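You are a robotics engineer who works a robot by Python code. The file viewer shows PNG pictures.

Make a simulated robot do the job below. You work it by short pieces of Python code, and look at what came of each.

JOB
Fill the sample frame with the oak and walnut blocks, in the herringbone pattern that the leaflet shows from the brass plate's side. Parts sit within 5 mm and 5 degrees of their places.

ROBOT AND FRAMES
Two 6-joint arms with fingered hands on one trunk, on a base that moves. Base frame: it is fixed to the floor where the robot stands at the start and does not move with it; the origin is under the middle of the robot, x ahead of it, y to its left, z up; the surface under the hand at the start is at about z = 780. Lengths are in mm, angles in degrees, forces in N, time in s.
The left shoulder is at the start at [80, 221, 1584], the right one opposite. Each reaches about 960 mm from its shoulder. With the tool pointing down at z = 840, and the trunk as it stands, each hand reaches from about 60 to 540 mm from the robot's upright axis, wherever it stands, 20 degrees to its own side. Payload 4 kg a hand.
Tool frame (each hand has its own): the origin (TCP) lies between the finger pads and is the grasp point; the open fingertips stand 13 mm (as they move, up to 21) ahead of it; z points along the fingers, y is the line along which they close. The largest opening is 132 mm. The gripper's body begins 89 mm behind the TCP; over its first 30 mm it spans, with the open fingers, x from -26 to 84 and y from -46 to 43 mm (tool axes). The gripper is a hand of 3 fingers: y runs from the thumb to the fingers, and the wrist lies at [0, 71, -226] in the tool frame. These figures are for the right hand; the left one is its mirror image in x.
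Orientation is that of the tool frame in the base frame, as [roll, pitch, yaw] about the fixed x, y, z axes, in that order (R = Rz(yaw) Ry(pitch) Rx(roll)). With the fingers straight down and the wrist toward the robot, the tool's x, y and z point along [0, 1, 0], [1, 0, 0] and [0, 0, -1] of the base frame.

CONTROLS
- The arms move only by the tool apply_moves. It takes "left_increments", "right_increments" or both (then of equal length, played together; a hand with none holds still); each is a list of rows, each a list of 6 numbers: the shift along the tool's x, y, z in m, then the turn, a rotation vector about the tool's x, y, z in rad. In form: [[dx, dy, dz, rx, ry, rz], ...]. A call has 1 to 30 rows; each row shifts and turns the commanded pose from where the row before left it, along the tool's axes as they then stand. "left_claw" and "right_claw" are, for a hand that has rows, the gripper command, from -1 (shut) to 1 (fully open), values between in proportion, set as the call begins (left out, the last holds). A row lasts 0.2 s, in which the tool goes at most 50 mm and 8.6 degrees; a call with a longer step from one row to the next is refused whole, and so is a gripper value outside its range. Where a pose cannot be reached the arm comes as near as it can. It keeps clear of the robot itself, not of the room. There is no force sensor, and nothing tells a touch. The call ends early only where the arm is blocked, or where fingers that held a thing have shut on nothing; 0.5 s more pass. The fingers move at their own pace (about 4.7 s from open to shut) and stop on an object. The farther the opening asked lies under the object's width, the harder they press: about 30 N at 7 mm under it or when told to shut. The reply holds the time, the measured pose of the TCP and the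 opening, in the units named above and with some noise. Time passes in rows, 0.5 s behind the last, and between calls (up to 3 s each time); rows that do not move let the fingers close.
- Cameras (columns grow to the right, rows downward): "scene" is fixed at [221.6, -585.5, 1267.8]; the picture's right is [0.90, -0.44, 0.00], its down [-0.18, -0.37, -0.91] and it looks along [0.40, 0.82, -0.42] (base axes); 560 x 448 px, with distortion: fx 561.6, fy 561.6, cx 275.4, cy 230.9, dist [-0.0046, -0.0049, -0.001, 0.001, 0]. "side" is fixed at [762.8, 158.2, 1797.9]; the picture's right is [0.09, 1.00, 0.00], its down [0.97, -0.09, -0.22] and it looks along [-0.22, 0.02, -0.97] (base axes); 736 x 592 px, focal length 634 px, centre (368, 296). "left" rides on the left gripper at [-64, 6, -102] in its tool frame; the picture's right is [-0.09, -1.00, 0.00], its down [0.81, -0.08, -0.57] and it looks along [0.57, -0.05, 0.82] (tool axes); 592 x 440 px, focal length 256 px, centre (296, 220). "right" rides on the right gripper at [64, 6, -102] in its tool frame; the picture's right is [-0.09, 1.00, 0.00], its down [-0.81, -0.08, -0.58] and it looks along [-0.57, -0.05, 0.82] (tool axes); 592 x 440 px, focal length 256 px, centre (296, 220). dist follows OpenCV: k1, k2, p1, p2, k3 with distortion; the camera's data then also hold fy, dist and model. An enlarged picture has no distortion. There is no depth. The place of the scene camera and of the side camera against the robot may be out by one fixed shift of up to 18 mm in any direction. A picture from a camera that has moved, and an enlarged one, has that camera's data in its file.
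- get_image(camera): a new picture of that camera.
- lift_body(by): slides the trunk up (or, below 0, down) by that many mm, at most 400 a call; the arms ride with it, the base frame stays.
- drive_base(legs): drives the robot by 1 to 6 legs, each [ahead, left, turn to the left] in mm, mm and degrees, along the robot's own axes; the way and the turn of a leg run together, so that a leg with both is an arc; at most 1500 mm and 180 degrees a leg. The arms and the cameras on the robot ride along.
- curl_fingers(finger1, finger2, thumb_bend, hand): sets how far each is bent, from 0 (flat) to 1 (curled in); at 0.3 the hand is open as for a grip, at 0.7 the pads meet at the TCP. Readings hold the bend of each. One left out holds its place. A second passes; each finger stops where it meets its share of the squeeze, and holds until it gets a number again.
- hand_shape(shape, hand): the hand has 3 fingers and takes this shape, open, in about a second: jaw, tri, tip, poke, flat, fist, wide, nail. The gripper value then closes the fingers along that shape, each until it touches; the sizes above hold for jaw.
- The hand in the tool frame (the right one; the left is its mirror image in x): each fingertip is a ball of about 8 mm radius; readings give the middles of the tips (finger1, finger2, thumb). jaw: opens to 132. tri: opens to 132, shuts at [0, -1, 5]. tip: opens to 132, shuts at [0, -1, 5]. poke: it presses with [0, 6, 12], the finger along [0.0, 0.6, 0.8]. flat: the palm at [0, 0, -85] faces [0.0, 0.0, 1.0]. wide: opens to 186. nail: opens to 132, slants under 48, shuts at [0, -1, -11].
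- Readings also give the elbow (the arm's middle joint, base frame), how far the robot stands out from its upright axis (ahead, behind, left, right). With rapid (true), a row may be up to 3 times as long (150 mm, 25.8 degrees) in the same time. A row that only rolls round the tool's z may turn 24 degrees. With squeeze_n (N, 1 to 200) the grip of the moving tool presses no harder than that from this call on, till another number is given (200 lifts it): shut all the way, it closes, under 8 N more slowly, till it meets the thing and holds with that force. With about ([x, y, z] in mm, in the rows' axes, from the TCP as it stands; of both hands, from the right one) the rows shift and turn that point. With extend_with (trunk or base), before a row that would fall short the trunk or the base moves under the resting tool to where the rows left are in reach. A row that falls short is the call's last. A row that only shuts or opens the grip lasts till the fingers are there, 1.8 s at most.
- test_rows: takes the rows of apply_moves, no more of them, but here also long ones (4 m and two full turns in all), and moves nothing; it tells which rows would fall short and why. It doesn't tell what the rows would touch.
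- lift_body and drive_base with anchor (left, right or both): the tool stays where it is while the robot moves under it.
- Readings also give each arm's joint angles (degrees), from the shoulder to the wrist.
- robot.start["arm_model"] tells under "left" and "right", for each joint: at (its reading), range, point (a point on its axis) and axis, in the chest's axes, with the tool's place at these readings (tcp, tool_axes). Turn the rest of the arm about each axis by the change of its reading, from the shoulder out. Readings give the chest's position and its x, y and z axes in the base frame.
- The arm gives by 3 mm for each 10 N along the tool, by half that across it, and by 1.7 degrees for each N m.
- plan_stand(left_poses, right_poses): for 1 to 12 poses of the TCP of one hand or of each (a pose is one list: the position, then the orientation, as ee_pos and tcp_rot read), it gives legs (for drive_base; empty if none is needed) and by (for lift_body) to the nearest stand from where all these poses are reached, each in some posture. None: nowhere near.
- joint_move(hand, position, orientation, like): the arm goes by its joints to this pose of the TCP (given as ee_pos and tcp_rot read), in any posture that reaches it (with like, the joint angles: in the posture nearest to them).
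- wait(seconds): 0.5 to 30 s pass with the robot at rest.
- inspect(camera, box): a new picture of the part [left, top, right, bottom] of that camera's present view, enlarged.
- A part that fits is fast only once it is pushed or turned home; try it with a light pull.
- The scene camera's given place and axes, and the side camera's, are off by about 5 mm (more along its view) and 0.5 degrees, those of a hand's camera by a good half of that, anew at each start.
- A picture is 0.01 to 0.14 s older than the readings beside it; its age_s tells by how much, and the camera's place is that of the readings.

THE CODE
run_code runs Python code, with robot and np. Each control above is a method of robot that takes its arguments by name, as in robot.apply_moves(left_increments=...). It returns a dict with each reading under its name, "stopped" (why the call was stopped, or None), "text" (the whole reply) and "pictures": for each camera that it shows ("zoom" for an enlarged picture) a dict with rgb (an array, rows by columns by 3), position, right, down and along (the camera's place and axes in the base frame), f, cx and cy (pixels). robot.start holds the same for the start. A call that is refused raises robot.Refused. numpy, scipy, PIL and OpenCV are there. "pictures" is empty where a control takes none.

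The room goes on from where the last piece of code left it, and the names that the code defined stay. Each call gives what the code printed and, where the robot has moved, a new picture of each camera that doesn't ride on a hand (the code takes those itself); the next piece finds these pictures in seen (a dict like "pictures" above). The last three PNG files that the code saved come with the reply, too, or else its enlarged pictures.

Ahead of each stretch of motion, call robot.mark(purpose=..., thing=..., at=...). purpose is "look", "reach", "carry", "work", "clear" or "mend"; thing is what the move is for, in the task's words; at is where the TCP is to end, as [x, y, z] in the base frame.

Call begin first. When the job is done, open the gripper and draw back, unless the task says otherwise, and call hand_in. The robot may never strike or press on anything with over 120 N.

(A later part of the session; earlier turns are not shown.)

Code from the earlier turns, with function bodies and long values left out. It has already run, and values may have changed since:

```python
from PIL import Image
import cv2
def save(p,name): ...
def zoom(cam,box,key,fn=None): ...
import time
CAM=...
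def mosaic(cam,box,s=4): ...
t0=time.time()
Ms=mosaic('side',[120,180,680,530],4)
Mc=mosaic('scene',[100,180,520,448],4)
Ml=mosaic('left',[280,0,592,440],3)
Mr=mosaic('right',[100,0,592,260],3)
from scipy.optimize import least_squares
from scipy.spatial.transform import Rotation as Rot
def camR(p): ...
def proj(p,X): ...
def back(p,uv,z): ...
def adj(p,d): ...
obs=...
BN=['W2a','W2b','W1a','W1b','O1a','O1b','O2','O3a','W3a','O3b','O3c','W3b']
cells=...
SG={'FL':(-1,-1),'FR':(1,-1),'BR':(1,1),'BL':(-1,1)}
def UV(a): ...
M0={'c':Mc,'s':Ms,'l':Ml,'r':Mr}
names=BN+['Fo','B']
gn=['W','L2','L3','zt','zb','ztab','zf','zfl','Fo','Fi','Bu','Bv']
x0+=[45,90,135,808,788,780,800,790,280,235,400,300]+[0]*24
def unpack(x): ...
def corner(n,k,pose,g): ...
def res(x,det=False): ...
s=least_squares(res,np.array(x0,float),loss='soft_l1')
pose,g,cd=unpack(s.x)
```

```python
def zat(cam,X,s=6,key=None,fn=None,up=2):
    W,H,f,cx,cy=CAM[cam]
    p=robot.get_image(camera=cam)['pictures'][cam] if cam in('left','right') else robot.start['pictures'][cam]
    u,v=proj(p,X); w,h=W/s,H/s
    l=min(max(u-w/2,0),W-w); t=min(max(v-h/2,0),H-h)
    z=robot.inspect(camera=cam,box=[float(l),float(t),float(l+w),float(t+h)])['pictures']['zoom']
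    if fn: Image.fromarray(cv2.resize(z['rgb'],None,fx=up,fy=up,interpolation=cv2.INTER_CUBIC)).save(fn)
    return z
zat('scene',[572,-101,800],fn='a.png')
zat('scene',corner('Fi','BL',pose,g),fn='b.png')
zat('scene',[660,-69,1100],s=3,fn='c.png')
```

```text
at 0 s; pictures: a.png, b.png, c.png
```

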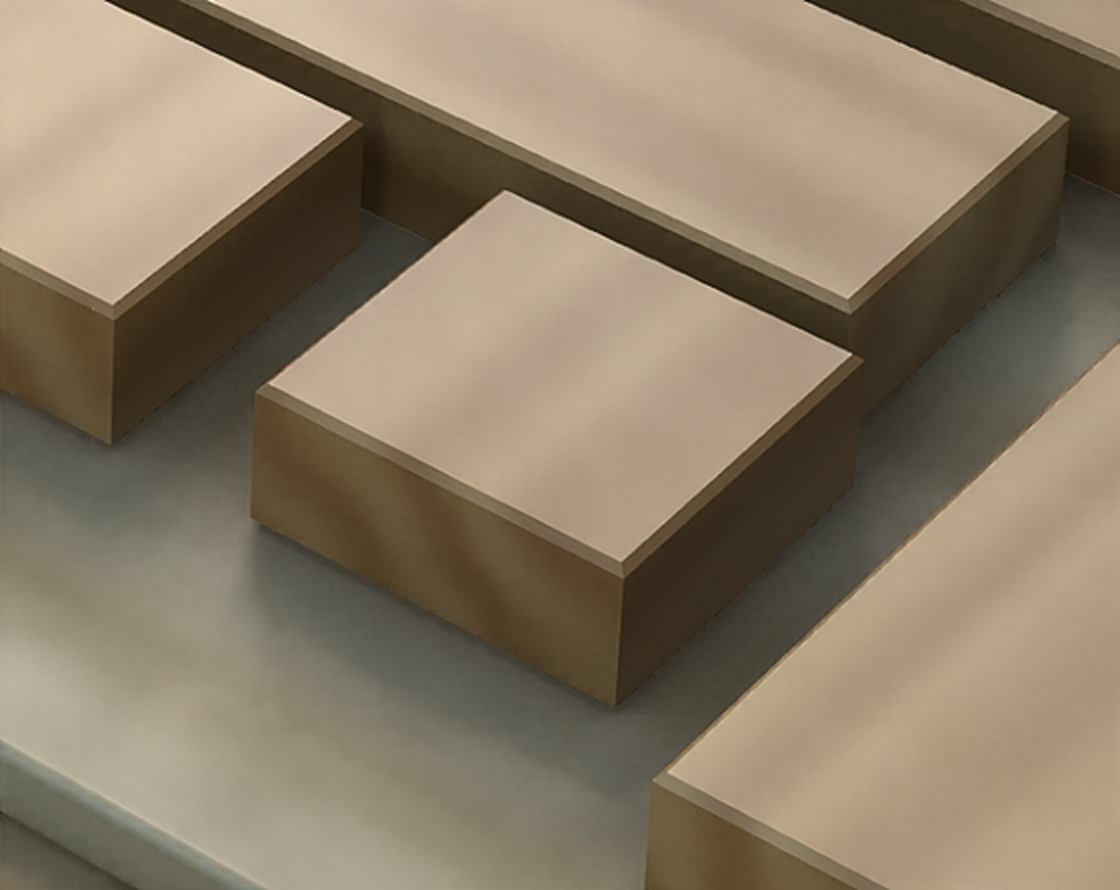

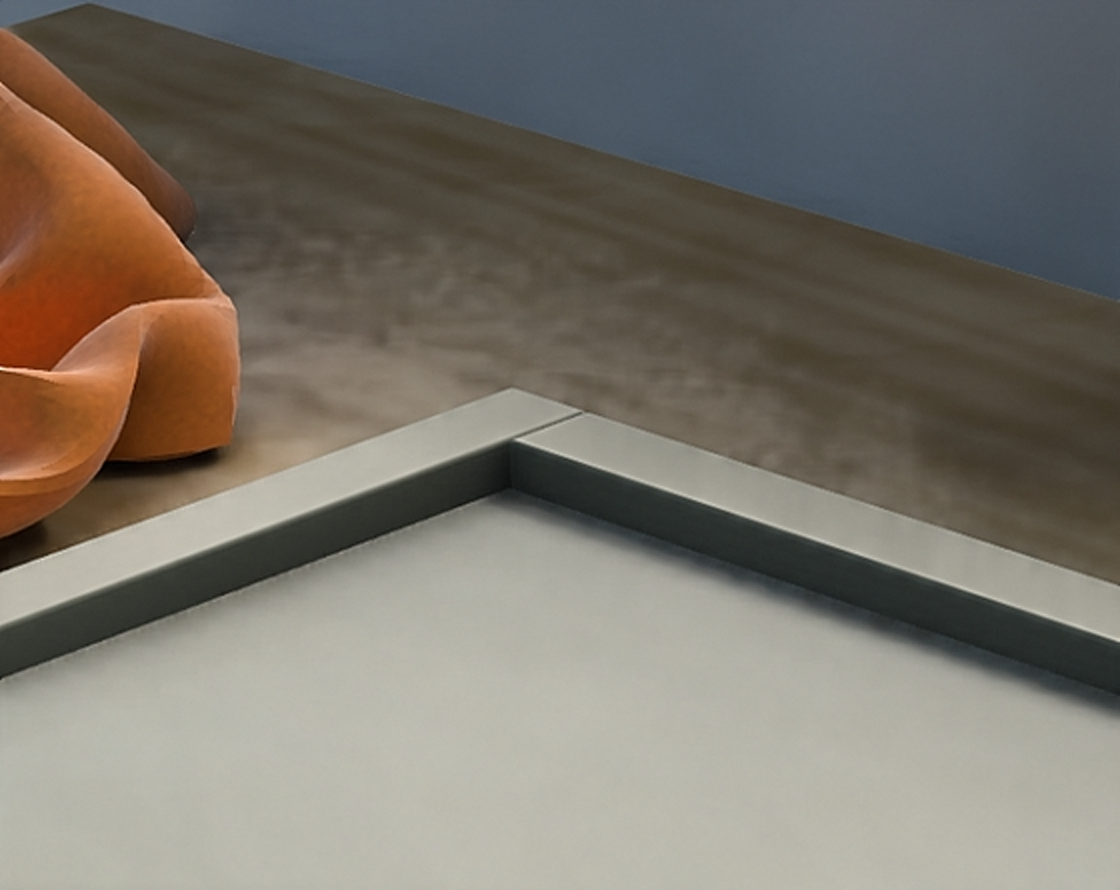

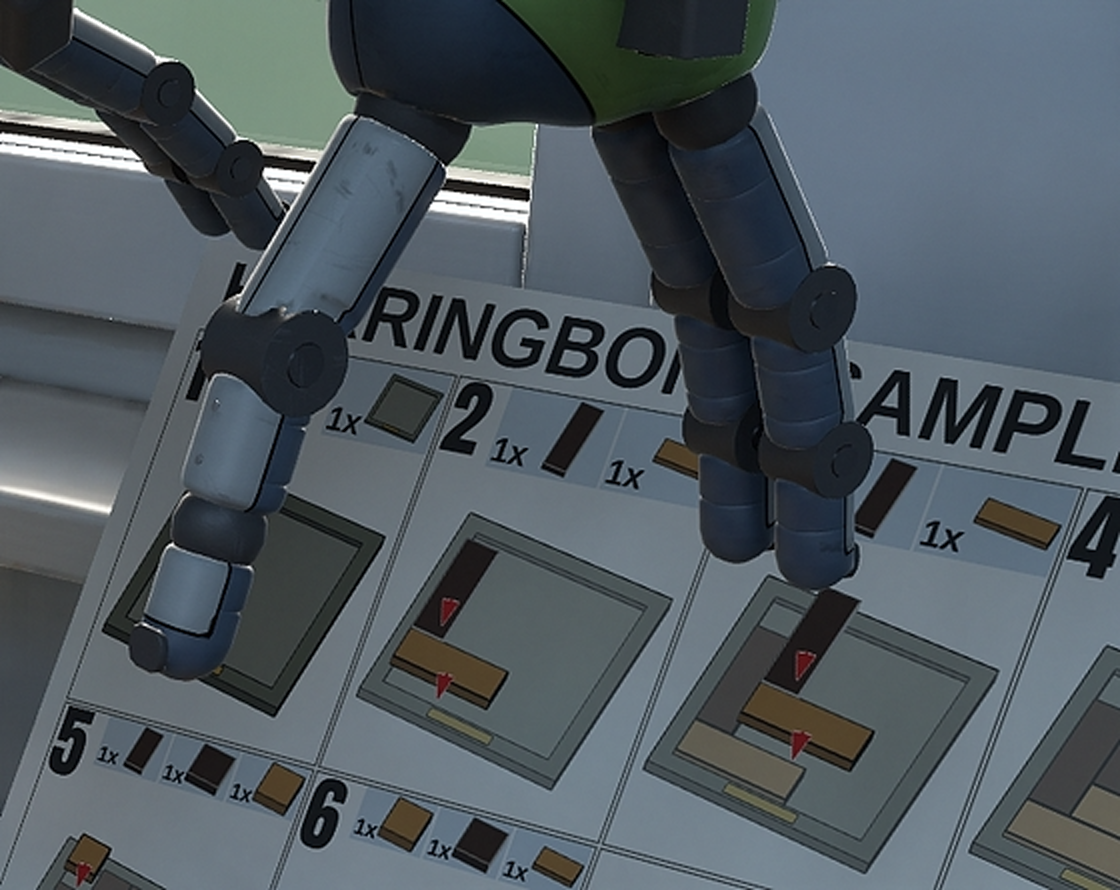

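```python
from scipy.ndimage import map_coordinates, gaussian_filter1d
Ms6=mosaic('side',[150,190,660,520],6); Mc6=mosaic('scene',[105,180,510,448],6)
def rectedges(c,R,a,b,ztop,zbot,ch,cam):
    """edges (P,Q,kind) of a chamfered box in own frame -> world; only those facing cam"""
    cl=R.T@(cam-c); E=[]
    cs=[(-1,-1),(1,-1),(1,1),(-1,1)]; ns=[(0,-1),(1,0),(0,1),(-1,0)]
    vis=[]
    for i in range(4):
        n=np.array(ns[i]); d=cl[:2]@n-(abs(n[0])*a+abs(n[1])*b)/2
        sv=d>0; cv=(d+(cl[2]-(ztop-ch)))>0; vis.append(sv)
        s0,s1=cs[i],cs[(i+1)%4]
        T=[np.array([s[0]*(a/2-ch),s[1]*(b/2-ch),ztop]) for s in(s0,s1)]
        C=[np.array([s[0]*a/2,s[1]*b/2,ztop-ch]) for s in(s0,s1)]
        B=[np.array([s[0]*a/2,s[1]*b/2,zbot]) for s in(s0,s1)]
        if sv: E+=[(T[0],T[1],f't{i}'),(C[0],C[1],f'c{i}'),(B[0],B[1],f'b{i}')]
        elif cv: E+=[(C[0],C[1],f'c{i}')]
        else: E+=[(T[0],T[1],f't{i}')]
    for i in range(4):
        if vis[i] or vis[i-1]:
            s=cs[i]; E.append((np.array([s[0]*a/2,s[1]*b/2,zbot]),np.array([s[0]*a/2,s[1]*b/2,ztop-ch]),f'v{i}'))
    return [(c+R@P,c+R@Q,k) for P,Q,k in E]
def profile(p,A,B,rng=10,step=0.25):
    a,b=proj(p,A),proj(p,B); L=np.linalg.norm(b-a); t=(b-a)/L; n=np.array([-t[1],t[0]])
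    ss=np.linspace(0,1,max(int(L),4)); ds=np.arange(-rng,rng+1e-6,step)
    P=a+(b-a)*ss[:,None,None]+ds[None,:,None]*n
    h,w=p['rgb'].shape[:2]
    if P[...,0].min()<1 or P[...,1].min()<1 or P[...,0].max()>w-1 or P[...,1].max()>h-1: return None
    v=cv2.remap(p['rgb'],(P[...,0]-0.5).astype(np.float32),(P[...,1]-0.5).astype(np.float32),cv2.INTER_LINEAR).astype(float).mean(0)
    gr=np.linalg.norm(gaussian_filter1d(v,0.6/step,axis=0,order=1),axis=1)/step
    return ds,v,gr,(a+b)/2,n
def peaks(ds,gr,thr=2.0):
    o=[]
    for i in range(1,len(ds)-1):
        if gr[i]>=gr[i-1] and gr[i]>gr[i+1] and gr[i]>thr:
            o.append((ds[i]+(ds[1]-ds[0])*0.5*(gr[i-1]-gr[i+1])/(gr[i-1]-2*gr[i]+gr[i+1]),gr[i]))
    return o
def Rh(a):
    u,v=UV(a); return np.array([u,v,[0,0,1]]).T
for nm,Mx,c in [('c',Mc6,'c'),('s',Ms6,'s')]:
    q=adj(Mx,cd[c])
    for n in ['W1b','O1a','O2','O3c']:
        L={1:47,2:95,3:143}; a,b=L[cells[n][0]],L[cells[n][1]]
        for A,B,k in rectedges(np.array([*pose[n][:2],0]),Rh(pose[n][2]),a,b,g['zt']+0.5,g['zb'],1,q['position']):
            pr=profile(q,A+(B-A)*.2,A+(B-A)*.8,8)
            if pr is None: continue
            print(nm,n,k,[(round(d,1),int(s)) for d,s in peaks(pr[0],pr[2],3)])
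```

```text
c W1b t0 [(np.float64(-0.8), 3), (np.float64(1.6), 103), (np.float64(3.8), 4), (np.float64(7.3), 10)]
c W1b c0 [(np.float64(-6.9), 3), (np.float64(-4.5), 103), (np.float64(-2.3), 4), (np.float64(1.6), 14)]
c W1b b0 [(np.float64(2.1), 24), (np.float64(6.2), 7)]
c W1b t1 [(np.float64(-0.8), 3), (np.float64(1.6), 107), (np.float64(4.0), 4), (np.float64(7.3), 11)]
c W1b c1 [(np.float64(-6.9), 3), (np.float64(-4.5), 108), (np.float64(-2.1), 4), (np.float64(1.7), 16)]
c W1b b1 [(np.float64(2.4), 17), (np.float64(6.8), 4)]
c W1b t2 [(np.float64(-0.1), 17)]
c W1b t3 [(np.float64(-0.3), 54), (np.float64(4.6), 14)]
c W1b v0 [(np.float64(-3.5), 3), (np.float64(-1.1), 41)]
c W1b v1 [(np.float64(0.5), 5)]
c W1b v2 [(np.float64(1.6), 6)]
c O1a t0 [(np.float64(0.9), 62), (np.float64(7.2), 21)]
c O1a c0 [(np.float64(-5.5), 62), (np.float64(0.9), 24)]
c O1a b0 [(np.float64(1.3), 7), (np.float64(5.7), 7)]
c O1a t1 [(np.float64(-0.9), 3), (np.float64(1.5), 88), (np.float64(3.9), 3), (np.float64(7.4), 15)]
c O1a c1 [(np.float64(-4.9), 86), (np.float64(-2.5), 3), (np.float64(1.6), 33)]
c O1a b1 [(np.float64(1.4), 3), (np.float64(3.1), 5)]
c O1a t2 [(np.float64(-1.8), 7), (np.float64(0.4), 138), (np.float64(2.8), 5)]
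c O1a c3 [(np.float64(-2.6), 5), (np.float64(-0.3), 118), (np.float64(1.9), 3)]
c O1a v0 [(np.float64(-0.8), 5)]
c O1a v1 [(np.float64(0.3), 20)]
c O1a v2 [(np.float64(2.0), 8)]
c O2 t0 [(np.float64(0.3), 36), (np.float64(7.3), 21)]
c O2 c0 [(np.float64(-7.0), 34), (np.float64(0.3), 31)]
c O2 b0 [(np.float64(0.8), 9), (np.float64(5.3), 6)]
c O2 t1 [(np.float64(-0.0), 57), (np.float64(7.1), 21)]
c O2 c1 [(np.float64(-7.1), 53), (np.float64(0.0), 22)]
c O2 b1 [(np.float64(0.0), 3), (np.float64(1.5), 5), (np.float64(3.4), 4)]
c O2 t2 [(np.float64(1.5), 24)]
c O2 c3 [(np.float64(0.2), 49)]
c O2 v0 [(np.float64(-2.0), 17)]
c O2 v1 [(np.float64(-0.2), 15)]
c O2 v2 [(np.float64(-1.5), 3), (np.float64(0.9), 57)]
c O3c t0 [(np.float64(1.7), 58), (np.float64(7.3), 29)]
c O3c c0 [(np.float64(-4.2), 57), (np.float64(1.7), 40)]
c O3c b0 []
c O3c t1 [(np.float64(0.4), 46), (np.float64(6.8), 16)]
c O3c c1 [(np.float64(-5.8), 46), (np.float64(0.5), 16)]
c O3c b1 [(np.float64(1.9), 7), (np.float64(4.2), 4)]
c O3c t2 [(np.float64(-0.4), 15)]
c O3c c3 [(np.float64(-1.8), 4), (np.float64(0.5), 114), (np.float64(2.7), 4)]
c O3c v0 [(np.float64(-2.0), 16), (np.float64(1.6), 3), (np.float64(5.8), 3)]
c O3c v1 []
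c O3c v2 [(np.float64(-2.1), 3), (np.float64(0.1), 47)]
s W1b c0 [(np.float64(-0.1), 8), (np.float64(2.4), 46)]
s W1b c1 [(np.float64(0.1), 14), (np.float64(3.6), 27)]
s W1b t2 [(np.float64(-0.7), 7)]
s W1b c2 [(np.float64(-5.2), 7)]
s W1b b2 [(np.float64(-0.4), 10), (np.float64(6.6), 6)]
s W1b t3 [(np.float64(-1.6), 12), (np.float64(1.9), 27)]
s W1b c3 [(np.float64(-5.4), 13), (np.float64(-1.9), 27)]
s W1b b3 [(np.float64(-5.9), 12), (np.float64(-2.3), 26)]
s W1b v0 [(np.float64(-5.5), 11), (np.float64(-2.0), 75), (np.float64(0.3), 5)]
s W1b v2 [(np.float64(-3.3), 24)]
s W1b v3 [(np.float64(-1.7), 31)]
s O1a c0 [(np.float64(-0.7), 14), (np.float64(2.0), 14)]
s O1a c1 [(np.float64(0.9), 26), (np.float64(4.3), 13)]
s O1a t2 [(np.float64(0.0), 15), (np.float64(4.7), 43)]
s O1a c2 [(np.float64(-4.5), 15), (np.float64(0.1), 43), (np.float64(6.8), 5)]
s O1a b2 [(np.float64(-6.5), 5), (np.float64(0.2), 17), (np.float64(6.9), 64)]
s O1a t3 [(np.float64(-2.2), 13), (np.float64(1.9), 12), (np.float64(3.8), 4), (np.float64(6.6), 21)]
s O1a c3 [(np.float64(-6.3), 13), (np.float64(-2.2), 12), (np.float64(-0.3), 4), (np.float64(2.5), 21)]
s O1a b3 [(np.float64(-6.8), 14), (np.float64(-4.8), 4), (np.float64(-2.1), 21)]
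s O1a v0 [(np.float64(-2.0), 10)]
s O1a v2 [(np.float64(-3.9), 11)]
s O1a v3 [(np.float64(-2.7), 19), (np.float64(-0.2), 10)]
s O2 t2 [(np.float64(1.0), 19), (np.float64(5.6), 8)]
s O2 c2 [(np.float64(-3.6), 19), (np.float64(1.1), 8)]
s O2 b2 [(np.float64(1.1), 9)]
s O2 t3 [(np.float64(-2.2), 7), (np.float64(2.6), 11)]
s O2 c3 [(np.float64(-6.8), 7), (np.float64(-2.1), 11)]
s O2 b3 []
s O2 v0 [(np.float64(-6.6), 5), (np.float64(-1.1), 17)]
s O2 v2 [(np.float64(-6.6), 6)]
s O2 v3 []
s O3c c0 [(np.float64(-0.6), 10), (np.float64(2.8), 53)]
s O3c c1 [(np.float64(1.0), 20), (np.float64(4.0), 14)]
s O3c t2 [(np.float64(-0.7), 16), (np.float64(3.7), 6), (np.float64(7.0), 3)]
s O3c c2 [(np.float64(-5.1), 16), (np.float64(-0.6), 6), (np.float64(4.5), 4), (np.float64(7.1), 6)]
s O3c b2 [(np.float64(-3.4), 5), (np.float64(-0.8), 6)]
s O3c t3 [(np.float64(-1.2), 21), (np.float64(3.0), 9), (np.float64(7.4), 11)]
s O3c c3 [(np.float64(-5.4), 21), (np.float64(-1.2), 8), (np.float64(3.6), 18)]
s O3c b3 [(np.float64(-5.9), 8), (np.float64(-1.2), 19)]
s O3c v0 [(np.float64(-7.2), 4), (np.float64(-4.4), 5), (np.float64(-2.3), 3), (np.float64(-0.1), 17)]
s O3c v2 [(np.float64(-1.5), 13)]
s O3c v3 [(np.float64(-6.9), 3), (np.float64(-4.5), 4), (np.float64(0.6), 8), (np.float64(2.4), 7)]
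at 0 s; pictures: 092_zoom.png, 093_zoom.png, 094_zoom.png
```

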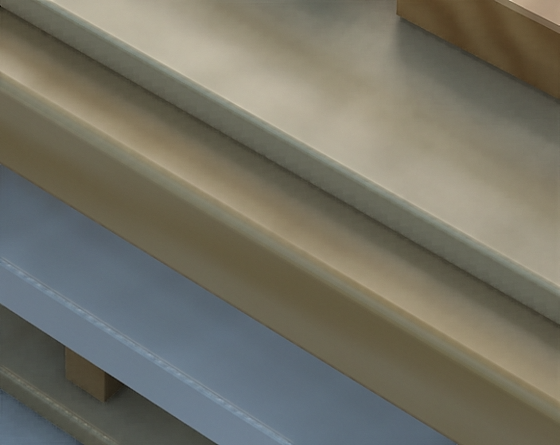

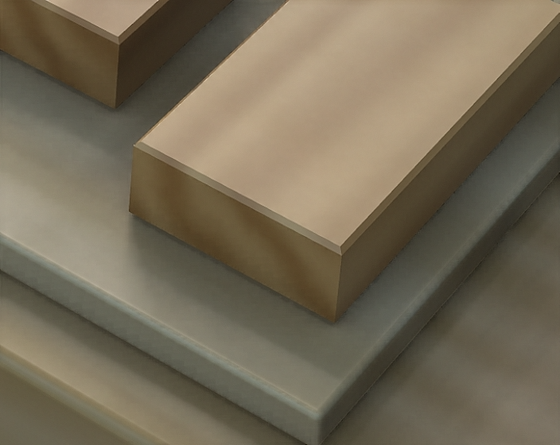

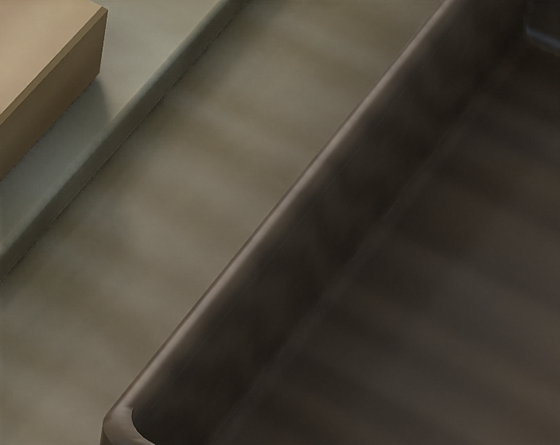

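```python
CS=[(-1,-1),(1,-1),(1,1),(-1,1)]; NS=[(0,-1),(1,0),(0,1),(-1,0)]
# a box: dict(c=bottom centre, R, a, b, h, ch)
def bedge(bx,k):
    i=int(k[1]); a,b,h,ch=bx['a'],bx['b'],bx['h'],bx['ch']; s0,s1=CS[i],CS[(i+1)%4]
    if k[0]=='t': P=[[s[0]*(a/2-ch),s[1]*(b/2-ch),h] for s in(s0,s1)]
    elif k[0]=='c': P=[[s[0]*a/2,s[1]*b/2,h-ch] for s in(s0,s1)]
    elif k[0]=='b': P=[[s[0]*a/2,s[1]*b/2,0] for s in(s0,s1)]
    else: P=[[s0[0]*a/2,s0[1]*b/2,0],[s0[0]*a/2,s0[1]*b/2,h-ch]]
    return bx['c']+np.array(P)@bx['R'].T
def viskinds(bx,q):
    cl=bx['R'].T@(q['position']-bx['c']); K=[]; vis=[]
    def sep(k1,k2):
        e1=proj(q,bedge(bx,k1)); e2=proj(q,bedge(bx,k2)); t=e1[1]-e1[0]; t/=np.linalg.norm(t); d=e2.mean(0)-e1.mean(0); return abs(t[0]*d[1]-t[1]*d[0])
    for i in range(4):
        n=np.array(NS[i]); d=cl[:2]@n-(abs(n[0])*bx['a']+abs(n[1])*bx['b'])/2
        if bx.get('inner'):
            sv=d<0
            if not sv or sep(f'c{i}',f'b{i}')>4: K.append(f'c{i}')
            if sv and sep(f'c{i}',f'b{i}')>4: K.append(f'b{i}')
            vis.append(False); continue
        sv=d>0; cv=d+cl[2]-bx['h']+bx['ch']>0; vis.append(sv)
        if bx['ch']==0:
            if not sv or sep(f'c{i}',f'b{i}')>4: K.append(f'c{i}')
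            if sv and sep(f'c{i}',f'b{i}')>4: K.append(f'b{i}')
            continue
        if sv:
            K.append(f't{i}')
            if sep(f'c{i}',f'b{i}')>4: K+=[f'c{i}',f'b{i}']
        elif cv:
            s_=sep(f't{i}',f'c{i}')
            if s_>2.5: K+=[f't{i}',f'c{i}']
            elif s_<1: K+=[f'c{i}']
        else: K.append(f't{i}')
    for i in range(4):
        if vis[i] or vis[i-1]:
            e=proj(q,bedge(bx,f'v{i}'))
            if np.linalg.norm(e[1]-e[0])>35: K.append(f'v{i}')
    return K
def hit(cam,X,bx,pad=0.3):
    o=bx['R'].T@(cam-bx['c']); d=bx['R'].T@(X-cam)
    lo=np.array([-bx['a']/2-pad,-bx['b']/2-pad,0]); hi=np.array([bx['a']/2+pad,bx['b']/2+pad,bx['h']-bx['ch']*0.9+pad*0.3])
    with np.errstate(divide='ignore',invalid='ignore'):
        t0=(lo-o)/d; t1=(hi-o)/d
    tn=np.minimum(t0,t1).max(); tf=np.maximum(t0,t1).min()
    return tn<tf and tn<0.9995 and tf>0
def measure(q,boxes,use,rng,seg=12,kinds='tcbv',thr=5,occl=None,mask=None):
    out=[]
    for n in use:
        bx=boxes[n]
        if ((bx['c']-q['position'])@q['along'])<20: continue
        for k in viskinds(bx,q):
            if k[0] not in kinds: continue
            E=bedge(bx,k); L=np.linalg.norm(E[1]-E[0]); m=max(1,int((L-5)/seg)); ts=np.linspace(2.5/L,1-2.5/L,m+1)
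            for t0,t1 in zip(ts[:-1],ts[1:]):
                A,B=E[0]+(E[1]-E[0])*t0,E[0]+(E[1]-E[0])*t1
                if (A-q['position'])@q['along']<20 or (B-q['position'])@q['along']<20: continue
                pr=profile(q,A,B,rng+3)
                if pr is None: continue
                if any(hit(q['position'],X,boxes[o]) for o in (occl or []) if o!=n for X in(A,B)): continue
                if mask is not None and (mask(A) or mask(B)): continue
                pk=peaks(pr[0],pr[2],thr)
                pk=[p_ for p_ in pk if not any(abs(p_[0]-o[0])<3 and o[1]>6*p_[1] for o in pk) and abs(p_[0])<=rng]
                if not pk: continue
                d,s_=min(pk,key=lambda t:abs(t[0]))
                out.append((n,k,(t0+t1)/2,pr[3]+pr[4]*d,pr[4],s_))
    return out
def eres(q,boxes,ms):
    cache={}; X=[]
    for n,k,t,_,_,_ in ms:
        if (n,k) not in cache: cache[n,k]=bedge(boxes[n],k)
        E=cache[n,k]; X.append(E[0]+(E[1]-E[0])*t)
    if not X: return np.zeros(0)
    return ((proj(q,X)-np.array([m[3] for m in ms]))*np.array([m[4] for m in ms])).sum(1)
def mkboxes(pose,g):
    L={1:g['W'],2:g['L2'],3:g['L3']}; bx={}
    for n in BN: bx[n]=dict(c=np.array([*pose[n][:2],g['zb']]),R=Rh(pose[n][2]),a=L[cells[n][0]],b=L[cells[n][1]],h=g['zt']-g['zb'],ch=1.0)
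    p=pose['Fo']
    bx['Fo']=dict(c=np.array([*p[:2],g['ztab']]),R=Rh(p[2]),a=g['Fo'],b=g['Fo'],h=g['zf']-g['ztab'],ch=0)
    bx['Fi']=dict(c=np.array([*p[:2],g['zfl']]),R=Rh(p[2]),a=g['Fi'],b=g['Fi'],h=g['zf']-g['zfl'],ch=0,inner=True)
    return bx
M6={'c':Mc6,'s':Ms6,'l':Ml,'r':Mr}
x=s.x.copy(); k0=3*len(names); x[k0:k0+4]=[47.3,95.3,143.3,806.8]
xi=x.copy()
for rng in [4,3,2,1.5]:
    pose,g,cd=unpack(x); bx=mkboxes(pose,g)
    MS={c:measure(adj(M6[c],cd[c]),bx,list(bx),rng,occl=BN) for c in M6}
    def r2(x):
        pose,g,cd=unpack(x); bx=mkboxes(pose,g); r=[eres(adj(M6[c],cd[c]),bx,MS[c])/0.5 for c in M6]
        for c in 'cs': r+=[cd[c][:3]/12,cd[c][3:]/0.5]
        for c in 'lr': r+=[cd[c][:3]/2,cd[c][3:]/0.3]
        r.append((x-xi)/100)
        return np.concatenate(r)
    x=least_squares(r2,x,loss='cauchy',max_nfev=15).x
    pose,g,cd=unpack(x); bx=mkboxes(pose,g)
    print(rng,{c:(len(MS[c]),round(float(np.median(np.abs(eres(adj(M6[c],cd[c]),bx,MS[c])))),2)) for c in M6},{k:round(float(v),2) for k,v in g.items()})
for n in pose: print(n,pose[n])
print(cd)
for c in M6:
    e=eres(adj(M6[c],cd[c]),bx,MS[c])
    for n in ['Fo','Fi']:
        for k in sorted(set(m[1] for m in MS[c] if m[0]==n)):
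            ee=[v for v,m in zip(e,MS[c]) if m[0]==n and m[1]==k]; print(c,n,k,len(ee),round(np.median(ee),2),end=' | ')
    print()
Image.new('RGB',(8,8)).save('a.png')
```

```text
4 {'c': (711, 0.11), 's': (576, 0.12), 'l': (230, 0.27), 'r': (147, 0.09)} {'W': 47.45, 'L2': 95.43, 'L3': 143.44, 'zt': 807.05, 'zb': 788.92, 'ztab': 782.1, 'zf': 801.05, 'zfl': 790.91, 'Fo': 283.03, 'Fi': 240.8, 'Bu': 397.17, 'Bv': 318.95}
3 {'c': (711, 0.11), 's': (554, 0.08), 'l': (226, 0.3), 'r': (147, 0.06)} {'W': 47.08, 'L2': 94.67, 'L3': 142.3, 'zt': 810.41, 'zb': 792.44, 'ztab': 785.66, 'zf': 804.44, 'zfl': 794.36, 'Fo': 280.78, 'Fi': 238.98, 'Bu': 397.17, 'Bv': 318.95}
2 {'c': (704, 0.1), 's': (523, 0.07), 'l': (223, 0.26), 'r': (151, 0.06)} {'W': 47.06, 'L2': 94.63, 'L3': 142.24, 'zt': 810.64, 'zb': 792.67, 'ztab': 785.92, 'zf': 804.69, 'zfl': 794.59, 'Fo': 280.68, 'Fi': 239.02, 'Bu': 397.17, 'Bv': 318.95}
1.5 {'c': (701, 0.11), 's': (521, 0.08), 'l': (224, 0.21), 'r': (151, 0.06)} {'W': 47.05, 'L2': 94.61, 'L3': 142.2, 'zt': 810.82, 'zb': 792.86, 'ztab': 786.17, 'zf': 804.93, 'zfl': 794.82, 'Fo': 280.63, 'Fi': 239.0, 'Bu': 397.17, 'Bv': 318.95}
W2a [483.24 132.05  22.47]
W2b [574.3  187.59  27.76]
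W1a [503.8   84.22  22.52]
W1b [529.11  23.24  22.55]
O1a [554.46 -37.74  22.52]
O1b [579.77 -98.72  22.49]
O2 [ 605.03 -159.71   22.52]
O3a [656.62 140.18  22.5 ]
W3a [675.63  84.05  22.54]
O3b [608.3  -29.49  22.54]
O3c [676.25 -38.87  22.36]
W3b [776.6  -44.01  22.48]
Fo [582.61 428.75  22.15]
B [623.07  25.03  22.62]
{'c': array([11.22,  6.15, -0.09,  0.11,  0.47, -0.33]), 's': array([-5.94, -9.64, -1.64,  0.19, -0.12,  0.15]), 'l': array([ 1.24,  0.1 , -0.34,  0.05, -0.18, -0.08]), 'r': array([-1.38, -0.08,  0.38,  0.12, -0.04,  0.29])}
c Fo b0 22 -0.16 | c Fo b1 22 0.29 | c Fo c0 22 0.35 | c Fo c1 22 0.07 | c Fo c2 22 0.15 | c Fo c3 22 -0.07 | c Fo v2 1 -0.72 | c Fi b2 18 0.26 | c Fi b3 19 -0.07 | c Fi c0 19 -0.44 | c Fi c1 17 -0.55 | c Fi c2 19 -0.71 | c Fi c3 19 -0.17 | 
s Fo b1 3 -0.82 | s Fo c0 13 0.03 | s Fo c1 8 -0.64 | s Fo c2 22 0.4 | s Fi b0 14 0.83 | s Fi b3 19 -0.16 | s Fi c0 13 0.54 | s Fi c1 6 -0.19 | s Fi c3 19 -0.07 | 
l Fo b1 14 -0.02 | l Fo c0 8 -0.86 | l Fo c1 19 -0.91 | l Fo c2 22 -0.45 | l Fo c3 11 -0.05 | l Fi b0 19 -0.34 | l Fi b2 5 0.88 | l Fi b3 9 -0.01 | l Fi c0 18 0.36 | l Fi c1 14 0.24 | l Fi c2 19 0.04 | l Fi c3 9 0.64 |
at 0 s; pictures: a.png
```

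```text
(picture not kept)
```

```python
AM=robot.start['arm_model']
def fk(hand,q,chest):
    m=AM[hand]; R=np.eye(3); t=np.zeros(3); pts=[]
    for i in range(7):
        ax=np.array(m['axis'][i],float); p=np.array(m['point'][i],float); pts.append(R@p+t)
        if np.linalg.norm(ax)<0.5: continue
        Ri=Rot.from_rotvec(ax/np.linalg.norm(ax)*np.radians(q[i]-m['at'][i])).as_matrix()
        t=t+R@(p-Ri@p); R=R@Ri
    Rc=np.array(robot.start['chest axes']).T
    return chest+Rc@(R@np.array(m['tcp'])+t), Rc@R@np.array(m['tool_axes']).T, chest+np.array(pts)@Rc.T
def Rphi(phi):
    a=np.radians(phi); y=np.array([np.cos(a),np.sin(a),0]); z=np.array([0,0,-1.]); return np.array([np.cross(y,z),y,z]).T
def ik(hand,P,R,chest,q0):
    idx=[0,1,3,4,5,6]; rg=np.array(AM[hand]['range'])[idx]
    def f(v):
        q=np.zeros(7); q[idx]=v; p,r,_=fk(hand,q,chest)
        return np.r_[p-P,Rot.from_matrix(r@R.T).as_rotvec()*300]
    s=least_squares(f,np.clip(np.array(q0,float)[idx],rg[:,0]+.1,rg[:,1]-.1),bounds=(rg[:,0],rg[:,1]))
    q=np.zeros(7); q[idx]=s.x; return q,np.linalg.norm(s.fun)
ch0=np.array(robot.start['chest position'])
u_,v_=UV(22.15); Fc=np.array([582,430,0.])
pts={'W3b':[765,-14],'W3a':[675,83],'O3b':[607,-31],'O2':[604,-163],'W2a':[481,131],'fFL':(Fc-96*u_-96*v_)[:2],'fFR':(Fc+96*u_-96*v_)[:2],'fBL':(Fc-96*u_+96*v_)[:2],'fBR':(Fc+96*u_+96*v_)[:2]}
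for dz in [-150,-250]:
    print('dz',dz)
    for n,p in pts.items():
        o=n
        for phi in [-67.5,22.5,112.5]:
            q,e=ik('left',np.array([*p,815.]),Rphi(phi),ch0+[0,0,dz],[0,36,0,57,0,-100,0]); o+=f'  {phi}: e{e:.0f} {np.round(q[[0,1,3,4,5,6]]).astype(int)}'
        print(o)
qc=adj(robot.start['pictures']['scene'],cd['c']); qs=adj(robot.start['pictures']['side'],cd['s'])
def tri(l):
    A=np.zeros((3,3)); b=np.zeros(3)
    for p,uv in l:
        d=back(p,uv,0)-p['position']; d/=np.linalg.norm(d); M=np.eye(3)-np.outer(d,d); A+=M; b+=M@p['position']
    return np.linalg.solve(A,b)
ub,vb=UV(22.5)
for nm,X in [('leaf BL',tri([(qc,(306,238)),(qs,(466,419))])),('leaf TL',tri([(qc,(363,93)),(qs,(562,537))])),('leaf BR',tri([(qc,(512,313)),(qs,(217,538))]))]:
    d=X-[623,25,0]; print(nm,X,d@ub,d@vb)
```

```text
dz -150
W3b  -67.5: e118 [-23  56  12 -27 -85 -38]  22.5: e122 [-16  56  12  23 -88  33]  112.5: e55 [-15  53  12  46 -43  99]
W3a  -67.5: e34 [-18  53  12 -29 -89 -43]  22.5: e44 [-10  53  12  20 -95  28]  112.5: e0 [ -7  35  43  39 -62 106]
O3b  -67.5: e23 [-30  52  12 -23 -95 -33]  22.5: e20 [-21  52  12  26 -93  38]  112.5: e0 [-20  26  59  33 -59 122]
O2  -67.5: e73 [-39  55  12 -18 -94 -25]  22.5: e58 [-31  54  12  31 -86  46]  112.5: e0 [-33  41  33  32 -44 128]
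W2a  -67.5: e6 [ -20   12   79  -32 -115  -55]  22.5: e40 [  -9   14   71   22 -115   37]  112.5: e0 [ -4  -1  94  36 -76 113]
fFL  -67.5: e0 [ 26  11  80 -40 -89 -93]  22.5: e36 [  33   32   44   -8 -115  -12]  112.5: e0 [  43   16   74   38 -103   74]
fFR  -67.5: e0 [   2   15   74  -38 -102  -74]  22.5: e37 [  12   31   44    8 -115   12]  112.5: e0 [ 19  10  81  40 -89  93]
fBL  -67.5: e26 [ 25  52  12 -44 -67 -73]  22.5: e77 [ 30  55  12  -5 -98  -7]  112.5: e40 [ 37  53  12  39 -76  62]
fBR  -67.5: e39 [  8  53  12 -39 -76 -62]  22.5: e77 [ 15  55  12   5 -98   7]  112.5: e25 [ 20  52  12  44 -67  73]
dz -250
W3b  -67.5: e84 [-23  63  12 -27 -95 -42]  22.5: e88 [-16  63  12  24 -97  36]  112.5: e16 [-15  61  12  40 -52 107]
W3a  -67.5: e0 [ -18   54   24  -30 -105  -50]  22.5: e8 [ -10   61   12   21 -106   32]  112.5: e0 [ -7  32  66  35 -77 118]
O3b  -67.5: e3 [ -30   49   35  -26 -115  -42]  22.5: e0 [ -21   46   41   29 -115   49]  112.5: e0 [-20  25  77  29 -74 132]
O2  -67.5: e38 [ -39   62   12  -19 -105  -28]  22.5: e22 [-31  61  12  31 -96  50]  112.5: e0 [-33  35  60  24 -63 140]
W2a  -67.5: e70 [ -17    8   95  -35 -115  -66]  22.5: e110 [ -11    7   91   25 -115   46]  112.5: e0 [ -4   0 110  35 -90 123]
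fFL  -67.5: e0 [  26   11   96  -41 -101 -104]  22.5: e90 [  33   60    2   -7 -112  -10]  112.5: e1 [  43   16   90   42 -115   85]
fFR  -67.5: e1 [   2   16   90  -42 -115  -85]  22.5: e91 [  12   60    2    7 -113   10]  112.5: e0 [  19   11   96   41 -101  104]
fBL  -67.5: e0 [ 25  48  37 -40 -84 -88]  22.5: e43 [  30   62   12   -5 -109   -8]  112.5: e2 [ 37  60  12  39 -85  68]
fBR  -67.5: e1 [  8  60  12 -39 -85 -68]  22.5: e42 [  15   62   12    5 -109    8]  112.5: e0 [ 20  48  37  40 -85  88]
leaf BL [737.94 307.67 783.33] -217.17223441654855 214.3612103225695
leaf TL [ 883.7   354.   1050.19] -204.19259368940803 366.76285621455855
leaf BR [879.75 -85.29 790.32] 200.14470514232767 194.9962949458282
at 0 s; pictures: none, as the robot has not moved
```

```python
p=zoom('side',[170,40,410,280],'base','a.png')
pb=adj(p,cd['s'])
ol=[(196,105),(194,150),(196,205),(205,228),(235,238),(270,235),(340,226),(368,212),(378,190),(375,140),(369,100),(355,78),(330,70),(215,84)]
for z in [150,200,250,300]:
    print(z,back(qs,ol,z)[:,:2].round(0).tolist())
te=back(qs,[(180,293),(345,217),(672,59)],783); print(te,te@vb)
zoom('scene',[0,200,320,448],'leg','b.png')
print(robot.plan_stand(left_poses=[[545,518,815,180,0,112.5],[694,-81,815,180,0,112.5],[481,131,815,180,0,112.5],[634,555,815,180,0,22.5],[604,-163,815,180,0,22.5]])['text'])
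```

```text
150 [[-215.0, -256.0], [-76.0, -265.0], [88.0, -263.0], [157.0, -241.0], [192.0, -160.0], [191.0, -65.0], [182.0, 127.0], [148.0, 206.0], [86.0, 239.0], [-65.0, 244.0], [-190.0, 238.0], [-263.0, 203.0], [-295.0, 133.0], [-277.0, -200.0]]
200 [[-186.0, -244.0], [-51.0, -252.0], [108.0, -251.0], [175.0, -229.0], [209.0, -151.0], [209.0, -59.0], [199.0, 127.0], [166.0, 204.0], [106.0, 236.0], [-40.0, 241.0], [-161.0, 235.0], [-232.0, 202.0], [-263.0, 134.0], [-246.0, -189.0]]
250 [[-156.0, -231.0], [-26.0, -240.0], [129.0, -238.0], [193.0, -217.0], [226.0, -141.0], [226.0, -52.0], [217.0, 128.0], [185.0, 203.0], [127.0, 234.0], [-15.0, 238.0], [-132.0, 232.0], [-201.0, 200.0], [-231.0, 134.0], [-215.0, -179.0]]
300 [[-127.0, -219.0], [-0.0, -227.0], [149.0, -226.0], [211.0, -205.0], [243.0, -132.0], [243.0, -46.0], [234.0, 129.0], [203.0, 201.0], [147.0, 231.0], [10.0, 235.0], [-104.0, 230.0], [-170.0, 198.0], [-199.0, 135.0], [-183.0, -168.0]]
[[ 496.08 -134.87  783.  ]
 [ 387.63  144.61  783.  ]
 [ 138.33  752.22  783.  ]] [406.71 413.46 415.67]
legs: None
by: None
at 0 s; pictures: scene, side, a.png, b.png
```

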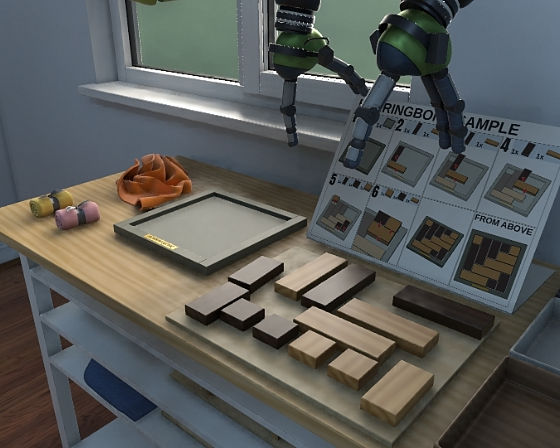

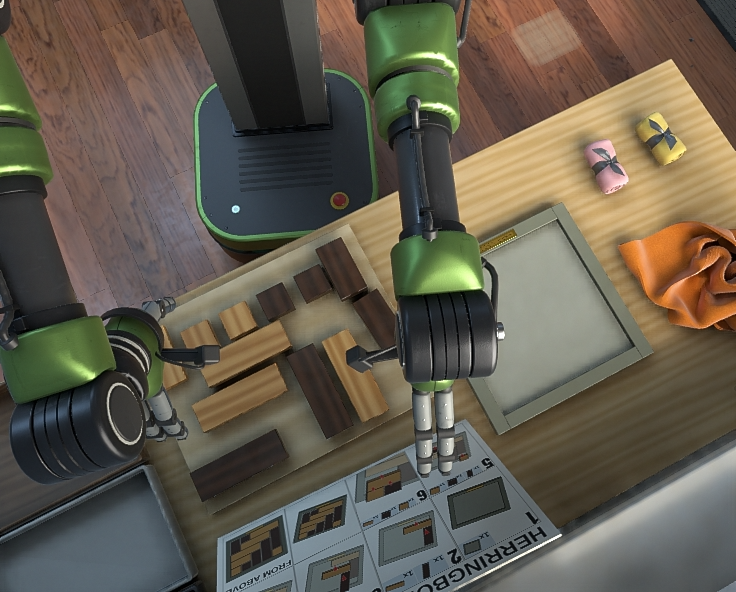

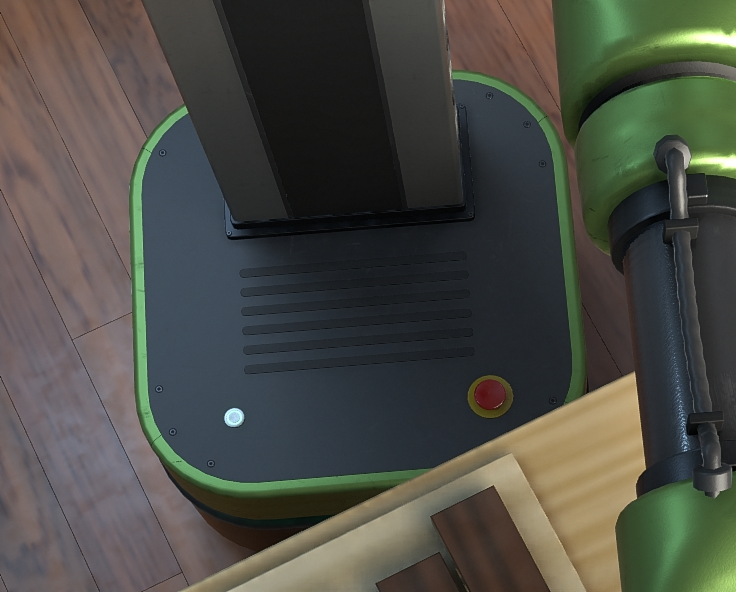

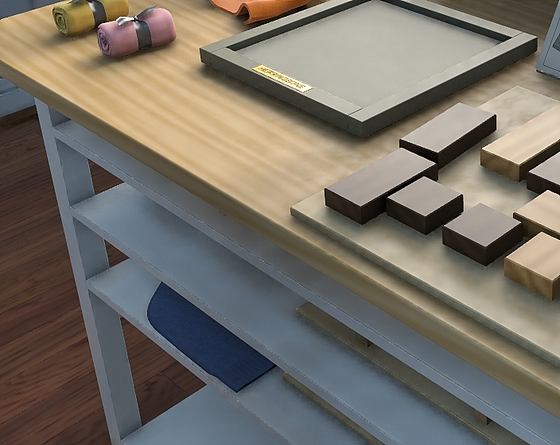

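```python
mL=AM['left']
def rot(ax,d): ax=np.array(ax,float); return Rot.from_rotvec(ax/np.linalg.norm(ax)*np.radians(d)).as_matrix()
def Rz_(a): c,s=np.cos(np.radians(a)),np.sin(np.radians(a)); return np.array([[c,-s,0],[s,c,0],[0,0,1]])
def Ry_(a): c,s=np.cos(np.radians(a)),np.sin(np.radians(a)); return np.array([[c,0,s],[0,1,0],[-s,0,c]])
RT0=Ry_(36.61+56.78-104.58)@np.array(mL['tool_axes']).T
def aik(P,R,base,dz):
    Rb=Rz_(base[2]); W=Rb.T@(P+R@np.array([0,71,-226.])-[base[0],base[1],0])-[79.9,221,1584.1+dz]
    q1=np.degrees(np.arctan2(W[1],W[0])); r=np.hypot(W[0],W[1]); D=np.linalg.norm(W); a,b=376.9,344.1
    ce=(D*D-a*a-b*b)/(2*a*b)
    if ce>1: return None,-(D-721)/3-15
    e=np.arccos(ce); up=np.arctan2(r,-W[2])-np.arctan2(b*np.sin(e),a+b*np.cos(e))
    q2=np.degrees(up)-6.0; q4=np.degrees(e)+12.1
    M=(Rb@Rz_(q1)@Ry_(-(q2+q4))).T@R@RT0.T
    q6=-np.degrees(np.arccos(np.clip(M[2,2],-1,1))); q5=np.degrees(np.arctan2(M[1,2],M[0,2])); q7=np.degrees(np.arctan2(M[2,1],-M[2,0]))
    q=np.array([q1,q2,0,q4,q5,q6,q7])
    return q,min(107-abs(q1),q2+66,(q4-12.1)/2-6,147-q4,164-abs(q5),115+q6,-q6-10,172-abs(q7))
print(aik(np.array([675,83,815.]),Rphi(112.5),[0,0,0],-150))
def T2B(U,V,z=815.): return U*ub+V*vb+[0,0,z]
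jobs={'B':[((181,656,22.5),(-270,702,22.5))],
'A':[((261,549,112.5),(-222,606,112.5)),((261,549,-67.5),(-222,606,-67.5))],
'C':[((335,609,22.5),(-135,654,22.5))],
'D':[((300,700,22.5),(-222,790,-67.5)),((380,700,-157.5),(-222,790,-67.5)),((380,700,22.5),(-222,795,112.5))],
'E':[((122,700,112.5),(-85,702,22.5)),((122,620,-67.5),(-85,702,22.5))],
'F':[((46,601,-62),(-174,774,-67.5)),((46,601,117),(-174,774,112.5))],
'G':[((62,495,22.5),(-78,630,22.5))],
'H':[((115,495,22.5),(-126,606,22.5))],
'I':[((314,495,22.5),(-270,798,-67.5)),((314,495,22.5),(-270,798,112.5))],
'K':[((181,495,22.5),(-126,798,22.5))],
'L':[((248,495,-67.5),(-78,798,22.5)),((248,495,112.5),(-78,798,22.5)),((248,495,22.5),(-78,798,-67.5))],
'J':[((381,495,22.5),(-102,750,-67.5)),((381,495,22.5),(-102,750,112.5))]}
def score(base,dz,det=False):
    o={}
    for n,al in jobs.items():
        o[n]=[[round(float(aik(T2B(U,V),Rphi(ph),base,dz)[1]),1) for U,V,ph in a] for a in al]
    if det: return o
    return min(max(min(a) for a in o[n]) for n in o)
out=[]
for hd in [-10,-20,-30,-40,-45]:
    for Vb in [90,110]:
        best=max((score([*T2B(Ub,Vb)[:2],hd],dz),Ub,dz) for Ub in range(-40,200,20) for dz in range(-110,-19,10))
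        print(hd,Vb,best)
```

```text
(array([ -7.27,  34.65,   0.  ,  43.3 ,  39.49, -61.75, 105.54]), np.float64(9.602364136699862))
-10 90 (-19.8, 60, -110)
-10 110 (-10.9, 80, -110)
-20 90 (-10.8, 60, -110)
-20 110 (-7.6, 80, -90)
-30 90 (-7.8, 20, -90)
-30 110 (-4.4, 40, -70)
-40 90 (-6.2, -20, -80)
-40 110 (-3.0, -20, -60)
-45 90 (-6.0, -20, -80)
-45 110 (-2.7, -20, -60)
at 0 s; pictures: none, as the robot has not moved
```

```python
spots={'W3a':(181,656),'O3b':(261,549),'O3c':(335,609),'O3cL':(257,609),'W3b':(300,700),'W3bR':(380,700),'O3aB':(122,700),'O3aF':(122,620),'W2b':(46,601),'W2a':(62,495),'W1a':(115,495),'W1b':(181,495),'O1a':(248,495),'O1b':(314,495),'O2':(381,495),
'B':(-270,702),'A':(-222,606),'C':(-135,654),'D':(-222,790),'E':(-85,702),'F':(-174,774),'G':(-78,630),'H':(-126,606),'I':(-270,798),'K':(-126,798),'L':(-78,798),'J':(-102,750)}
def table(Ub,Vb,hd):
    base=[*T2B(Ub,Vb)[:2],hd]; sh=np.array([*base[:2],0])+Rz_(hd)@[80,221,0]; print(base,'shoulder',sh@ub,sh@vb)
    for n,(U,V) in spots.items():
        o=f'{n:5s}'
        for ph in [-67.5,22.5,112.5,202.5]:
            ok=[dz for dz in range(0,-400,-10) if min(aik(T2B(U,V,z),Rphi(ph),base,dz)[1] for z in(815,850))>0]
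            sg=''
            if ok and ph>200: sg='+' if aik(T2B(U,V),Rphi(ph),base,ok[0])[0][6]>0 else '-'
            o+=f' | {ph}{sg}: {(ok[0],ok[-1],len(ok)) if ok else None}'.ljust(28)
        print(o)
table(20,105,-35)
table(-100,105,-35)
```

```text
[np.float64(104.6610195609869), np.float64(21.70416974810869), -35] shoulder -31.271897779617184 334.3734781923936
W3a   | -67.5: (0, -100, 11)      | 22.5: (0, -50, 6)         | 112.5: (0, -380, 39)      | 202.5-: (0, -390, 40)    
O3b   | -67.5: (0, -40, 5)        | 22.5: (0, -80, 9)         | 112.5: (0, -390, 40)      | 202.5-: (0, -380, 39)    
O3c   | -67.5: (-50, -90, 5)      | 22.5: (-40, -120, 9)      | 112.5: (0, -390, 40)      | 202.5-: (0, -390, 40)    
O3cL  | -67.5: (0, -70, 8)        | 22.5: (0, -80, 9)         | 112.5: (0, -390, 40)      | 202.5-: (0, -390, 40)    
W3b   | -67.5: (-80, -130, 6)     | 22.5: (-90, -120, 4)      | 112.5: (0, -390, 40)      | 202.5-: (0, -390, 40)    
W3bR  | -67.5: (-160, -160, 1)    | 22.5: (-160, -170, 2)     | 112.5: (-30, -390, 37)    | 202.5-: (-40, -390, 36)  
O3aB  | -67.5: (0, -140, 15)      | 22.5: (0, -40, 5)         | 112.5: (0, -350, 36)      | 202.5-: (0, -390, 40)    
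O3aF  | -67.5: (0, -100, 11)      | 22.5: (0, -20, 3)         | 112.5: (0, -350, 36)      | 202.5-: (0, -390, 40)    
W2b   | -67.5: (0, -140, 15)      | 22.5: (0, -10, 2)         | 112.5: (0, -290, 30)      | 202.5-: (0, -320, 33)    
W2a   | -67.5: (0, -90, 10)       | 22.5: (0, -30, 4)         | 112.5: (0, -280, 29)      | 202.5-: (0, -260, 27)    
W1a   | -67.5: (0, -50, 6)        | 22.5: (0, -40, 5)         | 112.5: (0, -290, 30)      | 202.5-: (0, -280, 29)    
W1b   | -67.5: (0, -30, 4)        | 22.5: (0, -70, 8)         | 112.5: (0, -330, 34)      | 202.5-: (0, -350, 36)    
O1a   | -67.5: (0, -30, 4)        | 22.5: (0, -100, 11)       | 112.5: (0, -390, 40)      | 202.5-: (0, -350, 36)    
O1b   | -67.5: (0, -40, 5)        | 22.5: (0, -130, 14)       | 112.5: (0, -390, 40)      | 202.5-: (0, -350, 36)    
O2    | -67.5: (-40, -60, 3)      | 22.5: (-10, -160, 16)     | 112.5: (0, -390, 40)      | 202.5-: (0, -360, 37)    
B     | -67.5: (0, -390, 40)      | 22.5: (-30, -70, 5)       | 112.5: (-20, -120, 11)    | 202.5+: (0, -390, 40)    
A     | -67.5: (0, -370, 38)      | 22.5: (0, -40, 5)         | 112.5: (0, -80, 9)        | 202.5+: (0, -390, 40)    
C     | -67.5: (0, -310, 32)      | 22.5: (0, -20, 3)         | 112.5: (0, -140, 15)      | 202.5+: (0, -390, 40)    
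D     | -67.5: (-10, -390, 39)    | 22.5: (-100, -100, 1)     | 112.5: (-60, -180, 13)    | 202.5+: (0, -390, 40)    
E     | -67.5: (0, -280, 29)      | 22.5: (0, -20, 3)         | 112.5: (0, -200, 21)      | 202.5+: (0, -310, 32)    
F     | -67.5: (0, -360, 37)      | 22.5: (-70, -70, 1)       | 112.5: (-20, -190, 18)    | 202.5+: (0, -390, 40)    
G     | -67.5: (0, -260, 27)      | 22.5: (0, -10, 2)         | 112.5: (0, -180, 19)      | 202.5+: (0, -350, 36)    
H     | -67.5: (0, -310, 32)      | 22.5: (0, -10, 2)         | 112.5: (0, -130, 14)      | 202.5+: (0, -340, 35)    
I     | -67.5: (-30, -390, 37)    | 22.5: None                | 112.5: (-100, -190, 10)   | 202.5+: (0, -390, 40)    
K     | -67.5: (0, -340, 35)      | 22.5: (-80, -80, 1)       | 112.5: (-30, -220, 20)    | 202.5+: (0, -390, 40)    
L     | -67.5: (0, -300, 31)      | 22.5: (-70, -70, 1)       | 112.5: (-10, -240, 24)    | 202.5+: (0, -140, 15)    
J     | -67.5: (0, -300, 31)      | 22.5: (-30, -40, 2)       | 112.5: (0, -210, 22)      | 202.5+: (0, -360, 37)    
[np.float64(58.739007677176126), np.float64(132.5697136494631), -35] shoulder -151.27189777961718 334.37347819239363
W3a   | -67.5: (-50, -100, 6)     | 22.5: (-50, -100, 6)      | 112.5: (0, -390, 40)      | 202.5-: (0, -390, 40)    
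O3b   | -67.5: (-60, -80, 3)      | 22.5: (-40, -150, 12)     | 112.5: (0, -390, 40)      | 202.5-: (0, -390, 40)    
O3c   | -67.5: None               | 22.5: (-150, -210, 7)     | 112.5: (-30, -390, 37)    | 202.5-: (-60, -390, 34)  
O3cL  | -67.5: (-90, -100, 2)     | 22.5: (-70, -150, 9)      | 112.5: (0, -390, 40)      | 202.5-: (0, -390, 40)    
W3b   | -67.5: None               | 22.5: (-200, -210, 2)     | 112.5: (-60, -390, 34)    | 202.5-: (-80, -390, 32)  
W3bR  | -67.5: None               | 22.5: None                | 112.5: (-140, -390, 26)   | 202.5-: (-170, -390, 23) 
O3aB  | -67.5: (-40, -120, 9)     | 22.5: (-50, -80, 4)       | 112.5: (0, -390, 40)      | 202.5-: (0, -390, 40)    
O3aF  | -67.5: (0, -70, 8)        | 22.5: (0, -70, 8)         | 112.5: (0, -390, 40)      | 202.5-: (0, -390, 40)    
W2b   | -67.5: (0, -80, 9)        | 22.5: (0, -40, 5)         | 112.5: (0, -370, 38)      | 202.5-: (0, -390, 40)    
W2a   | -67.5: (0, -30, 4)        | 22.5: (0, -70, 8)         | 112.5: (0, -330, 34)      | 202.5-: (0, -350, 36)    
W1a   | -67.5: (0, -30, 4)        | 22.5: (0, -90, 10)        | 112.5: (0, -390, 40)      | 202.5-: (0, -350, 36)    
W1b   | -67.5: (0, -30, 4)        | 22.5: (0, -120, 13)       | 112.5: (0, -390, 40)      | 202.5-: (0, -350, 36)    
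O1a   | -67.5: (-30, -50, 3)      | 22.5: (0, -150, 16)       | 112.5: (0, -390, 40)      | 202.5-: (0, -360, 37)    
O1b   | -67.5: None               | 22.5: (-50, -200, 16)     | 112.5: (0, -390, 40)      | 202.5-: (-10, -380, 38)  
O2    | -67.5: None               | 22.5: (-130, -250, 13)    | 112.5: (-20, -390, 38)    | 202.5-: (-80, -390, 32)  
B     | -67.5: (0, -330, 34)      | 22.5: (0, -30, 4)         | 112.5: (0, -160, 17)      | 202.5+: (0, -390, 40)    
A     | -67.5: (0, -290, 30)      | 22.5: (0, -10, 2)         | 112.5: (0, -150, 16)      | 202.5+: (0, -320, 33)    
C     | -67.5: (0, -210, 22)      | 22.5: (0, -10, 2)         | 112.5: (0, -240, 25)      | 202.5: None              
D     | -67.5: (0, -320, 33)      | 22.5: (-70, -70, 1)       | 112.5: (-10, -230, 23)    | 202.5+: (0, -330, 34)    
E     | -67.5: (0, -190, 20)      | 22.5: (0, -20, 3)         | 112.5: (0, -290, 30)      | 202.5-: (0, -380, 39)    
F     | -67.5: (0, -280, 29)      | 22.5: (-50, -50, 1)       | 112.5: (0, -250, 26)      | 202.5: None              
G     | -67.5: (0, -160, 17)      | 22.5: (0, -10, 2)         | 112.5: (0, -290, 30)      | 202.5-: (0, -360, 37)    
H     | -67.5: (0, -190, 20)      | 22.5: (0, 0, 1)           | 112.5: (0, -240, 25)      | 202.5-: (0, -190, 20)    
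I     | -67.5: (0, -350, 36)      | 22.5: None                | 112.5: (-40, -210, 18)    | 202.5+: (0, -390, 40)    
K     | -67.5: (-10, -260, 26)    | 22.5: (-70, -70, 1)       | 112.5: (0, -290, 30)      | 202.5: None              
L     | -67.5: (-20, -230, 22)    | 22.5: None                | 112.5: (0, -320, 33)      | 202.5-: (0, -340, 35)    
J     | -67.5: (0, -220, 23)      | 22.5: (-20, -40, 3)       | 112.5: (0, -290, 30)      | 202.5-: (0, -220, 23)
at 0 s; pictures: none, as the robot has not moved
```

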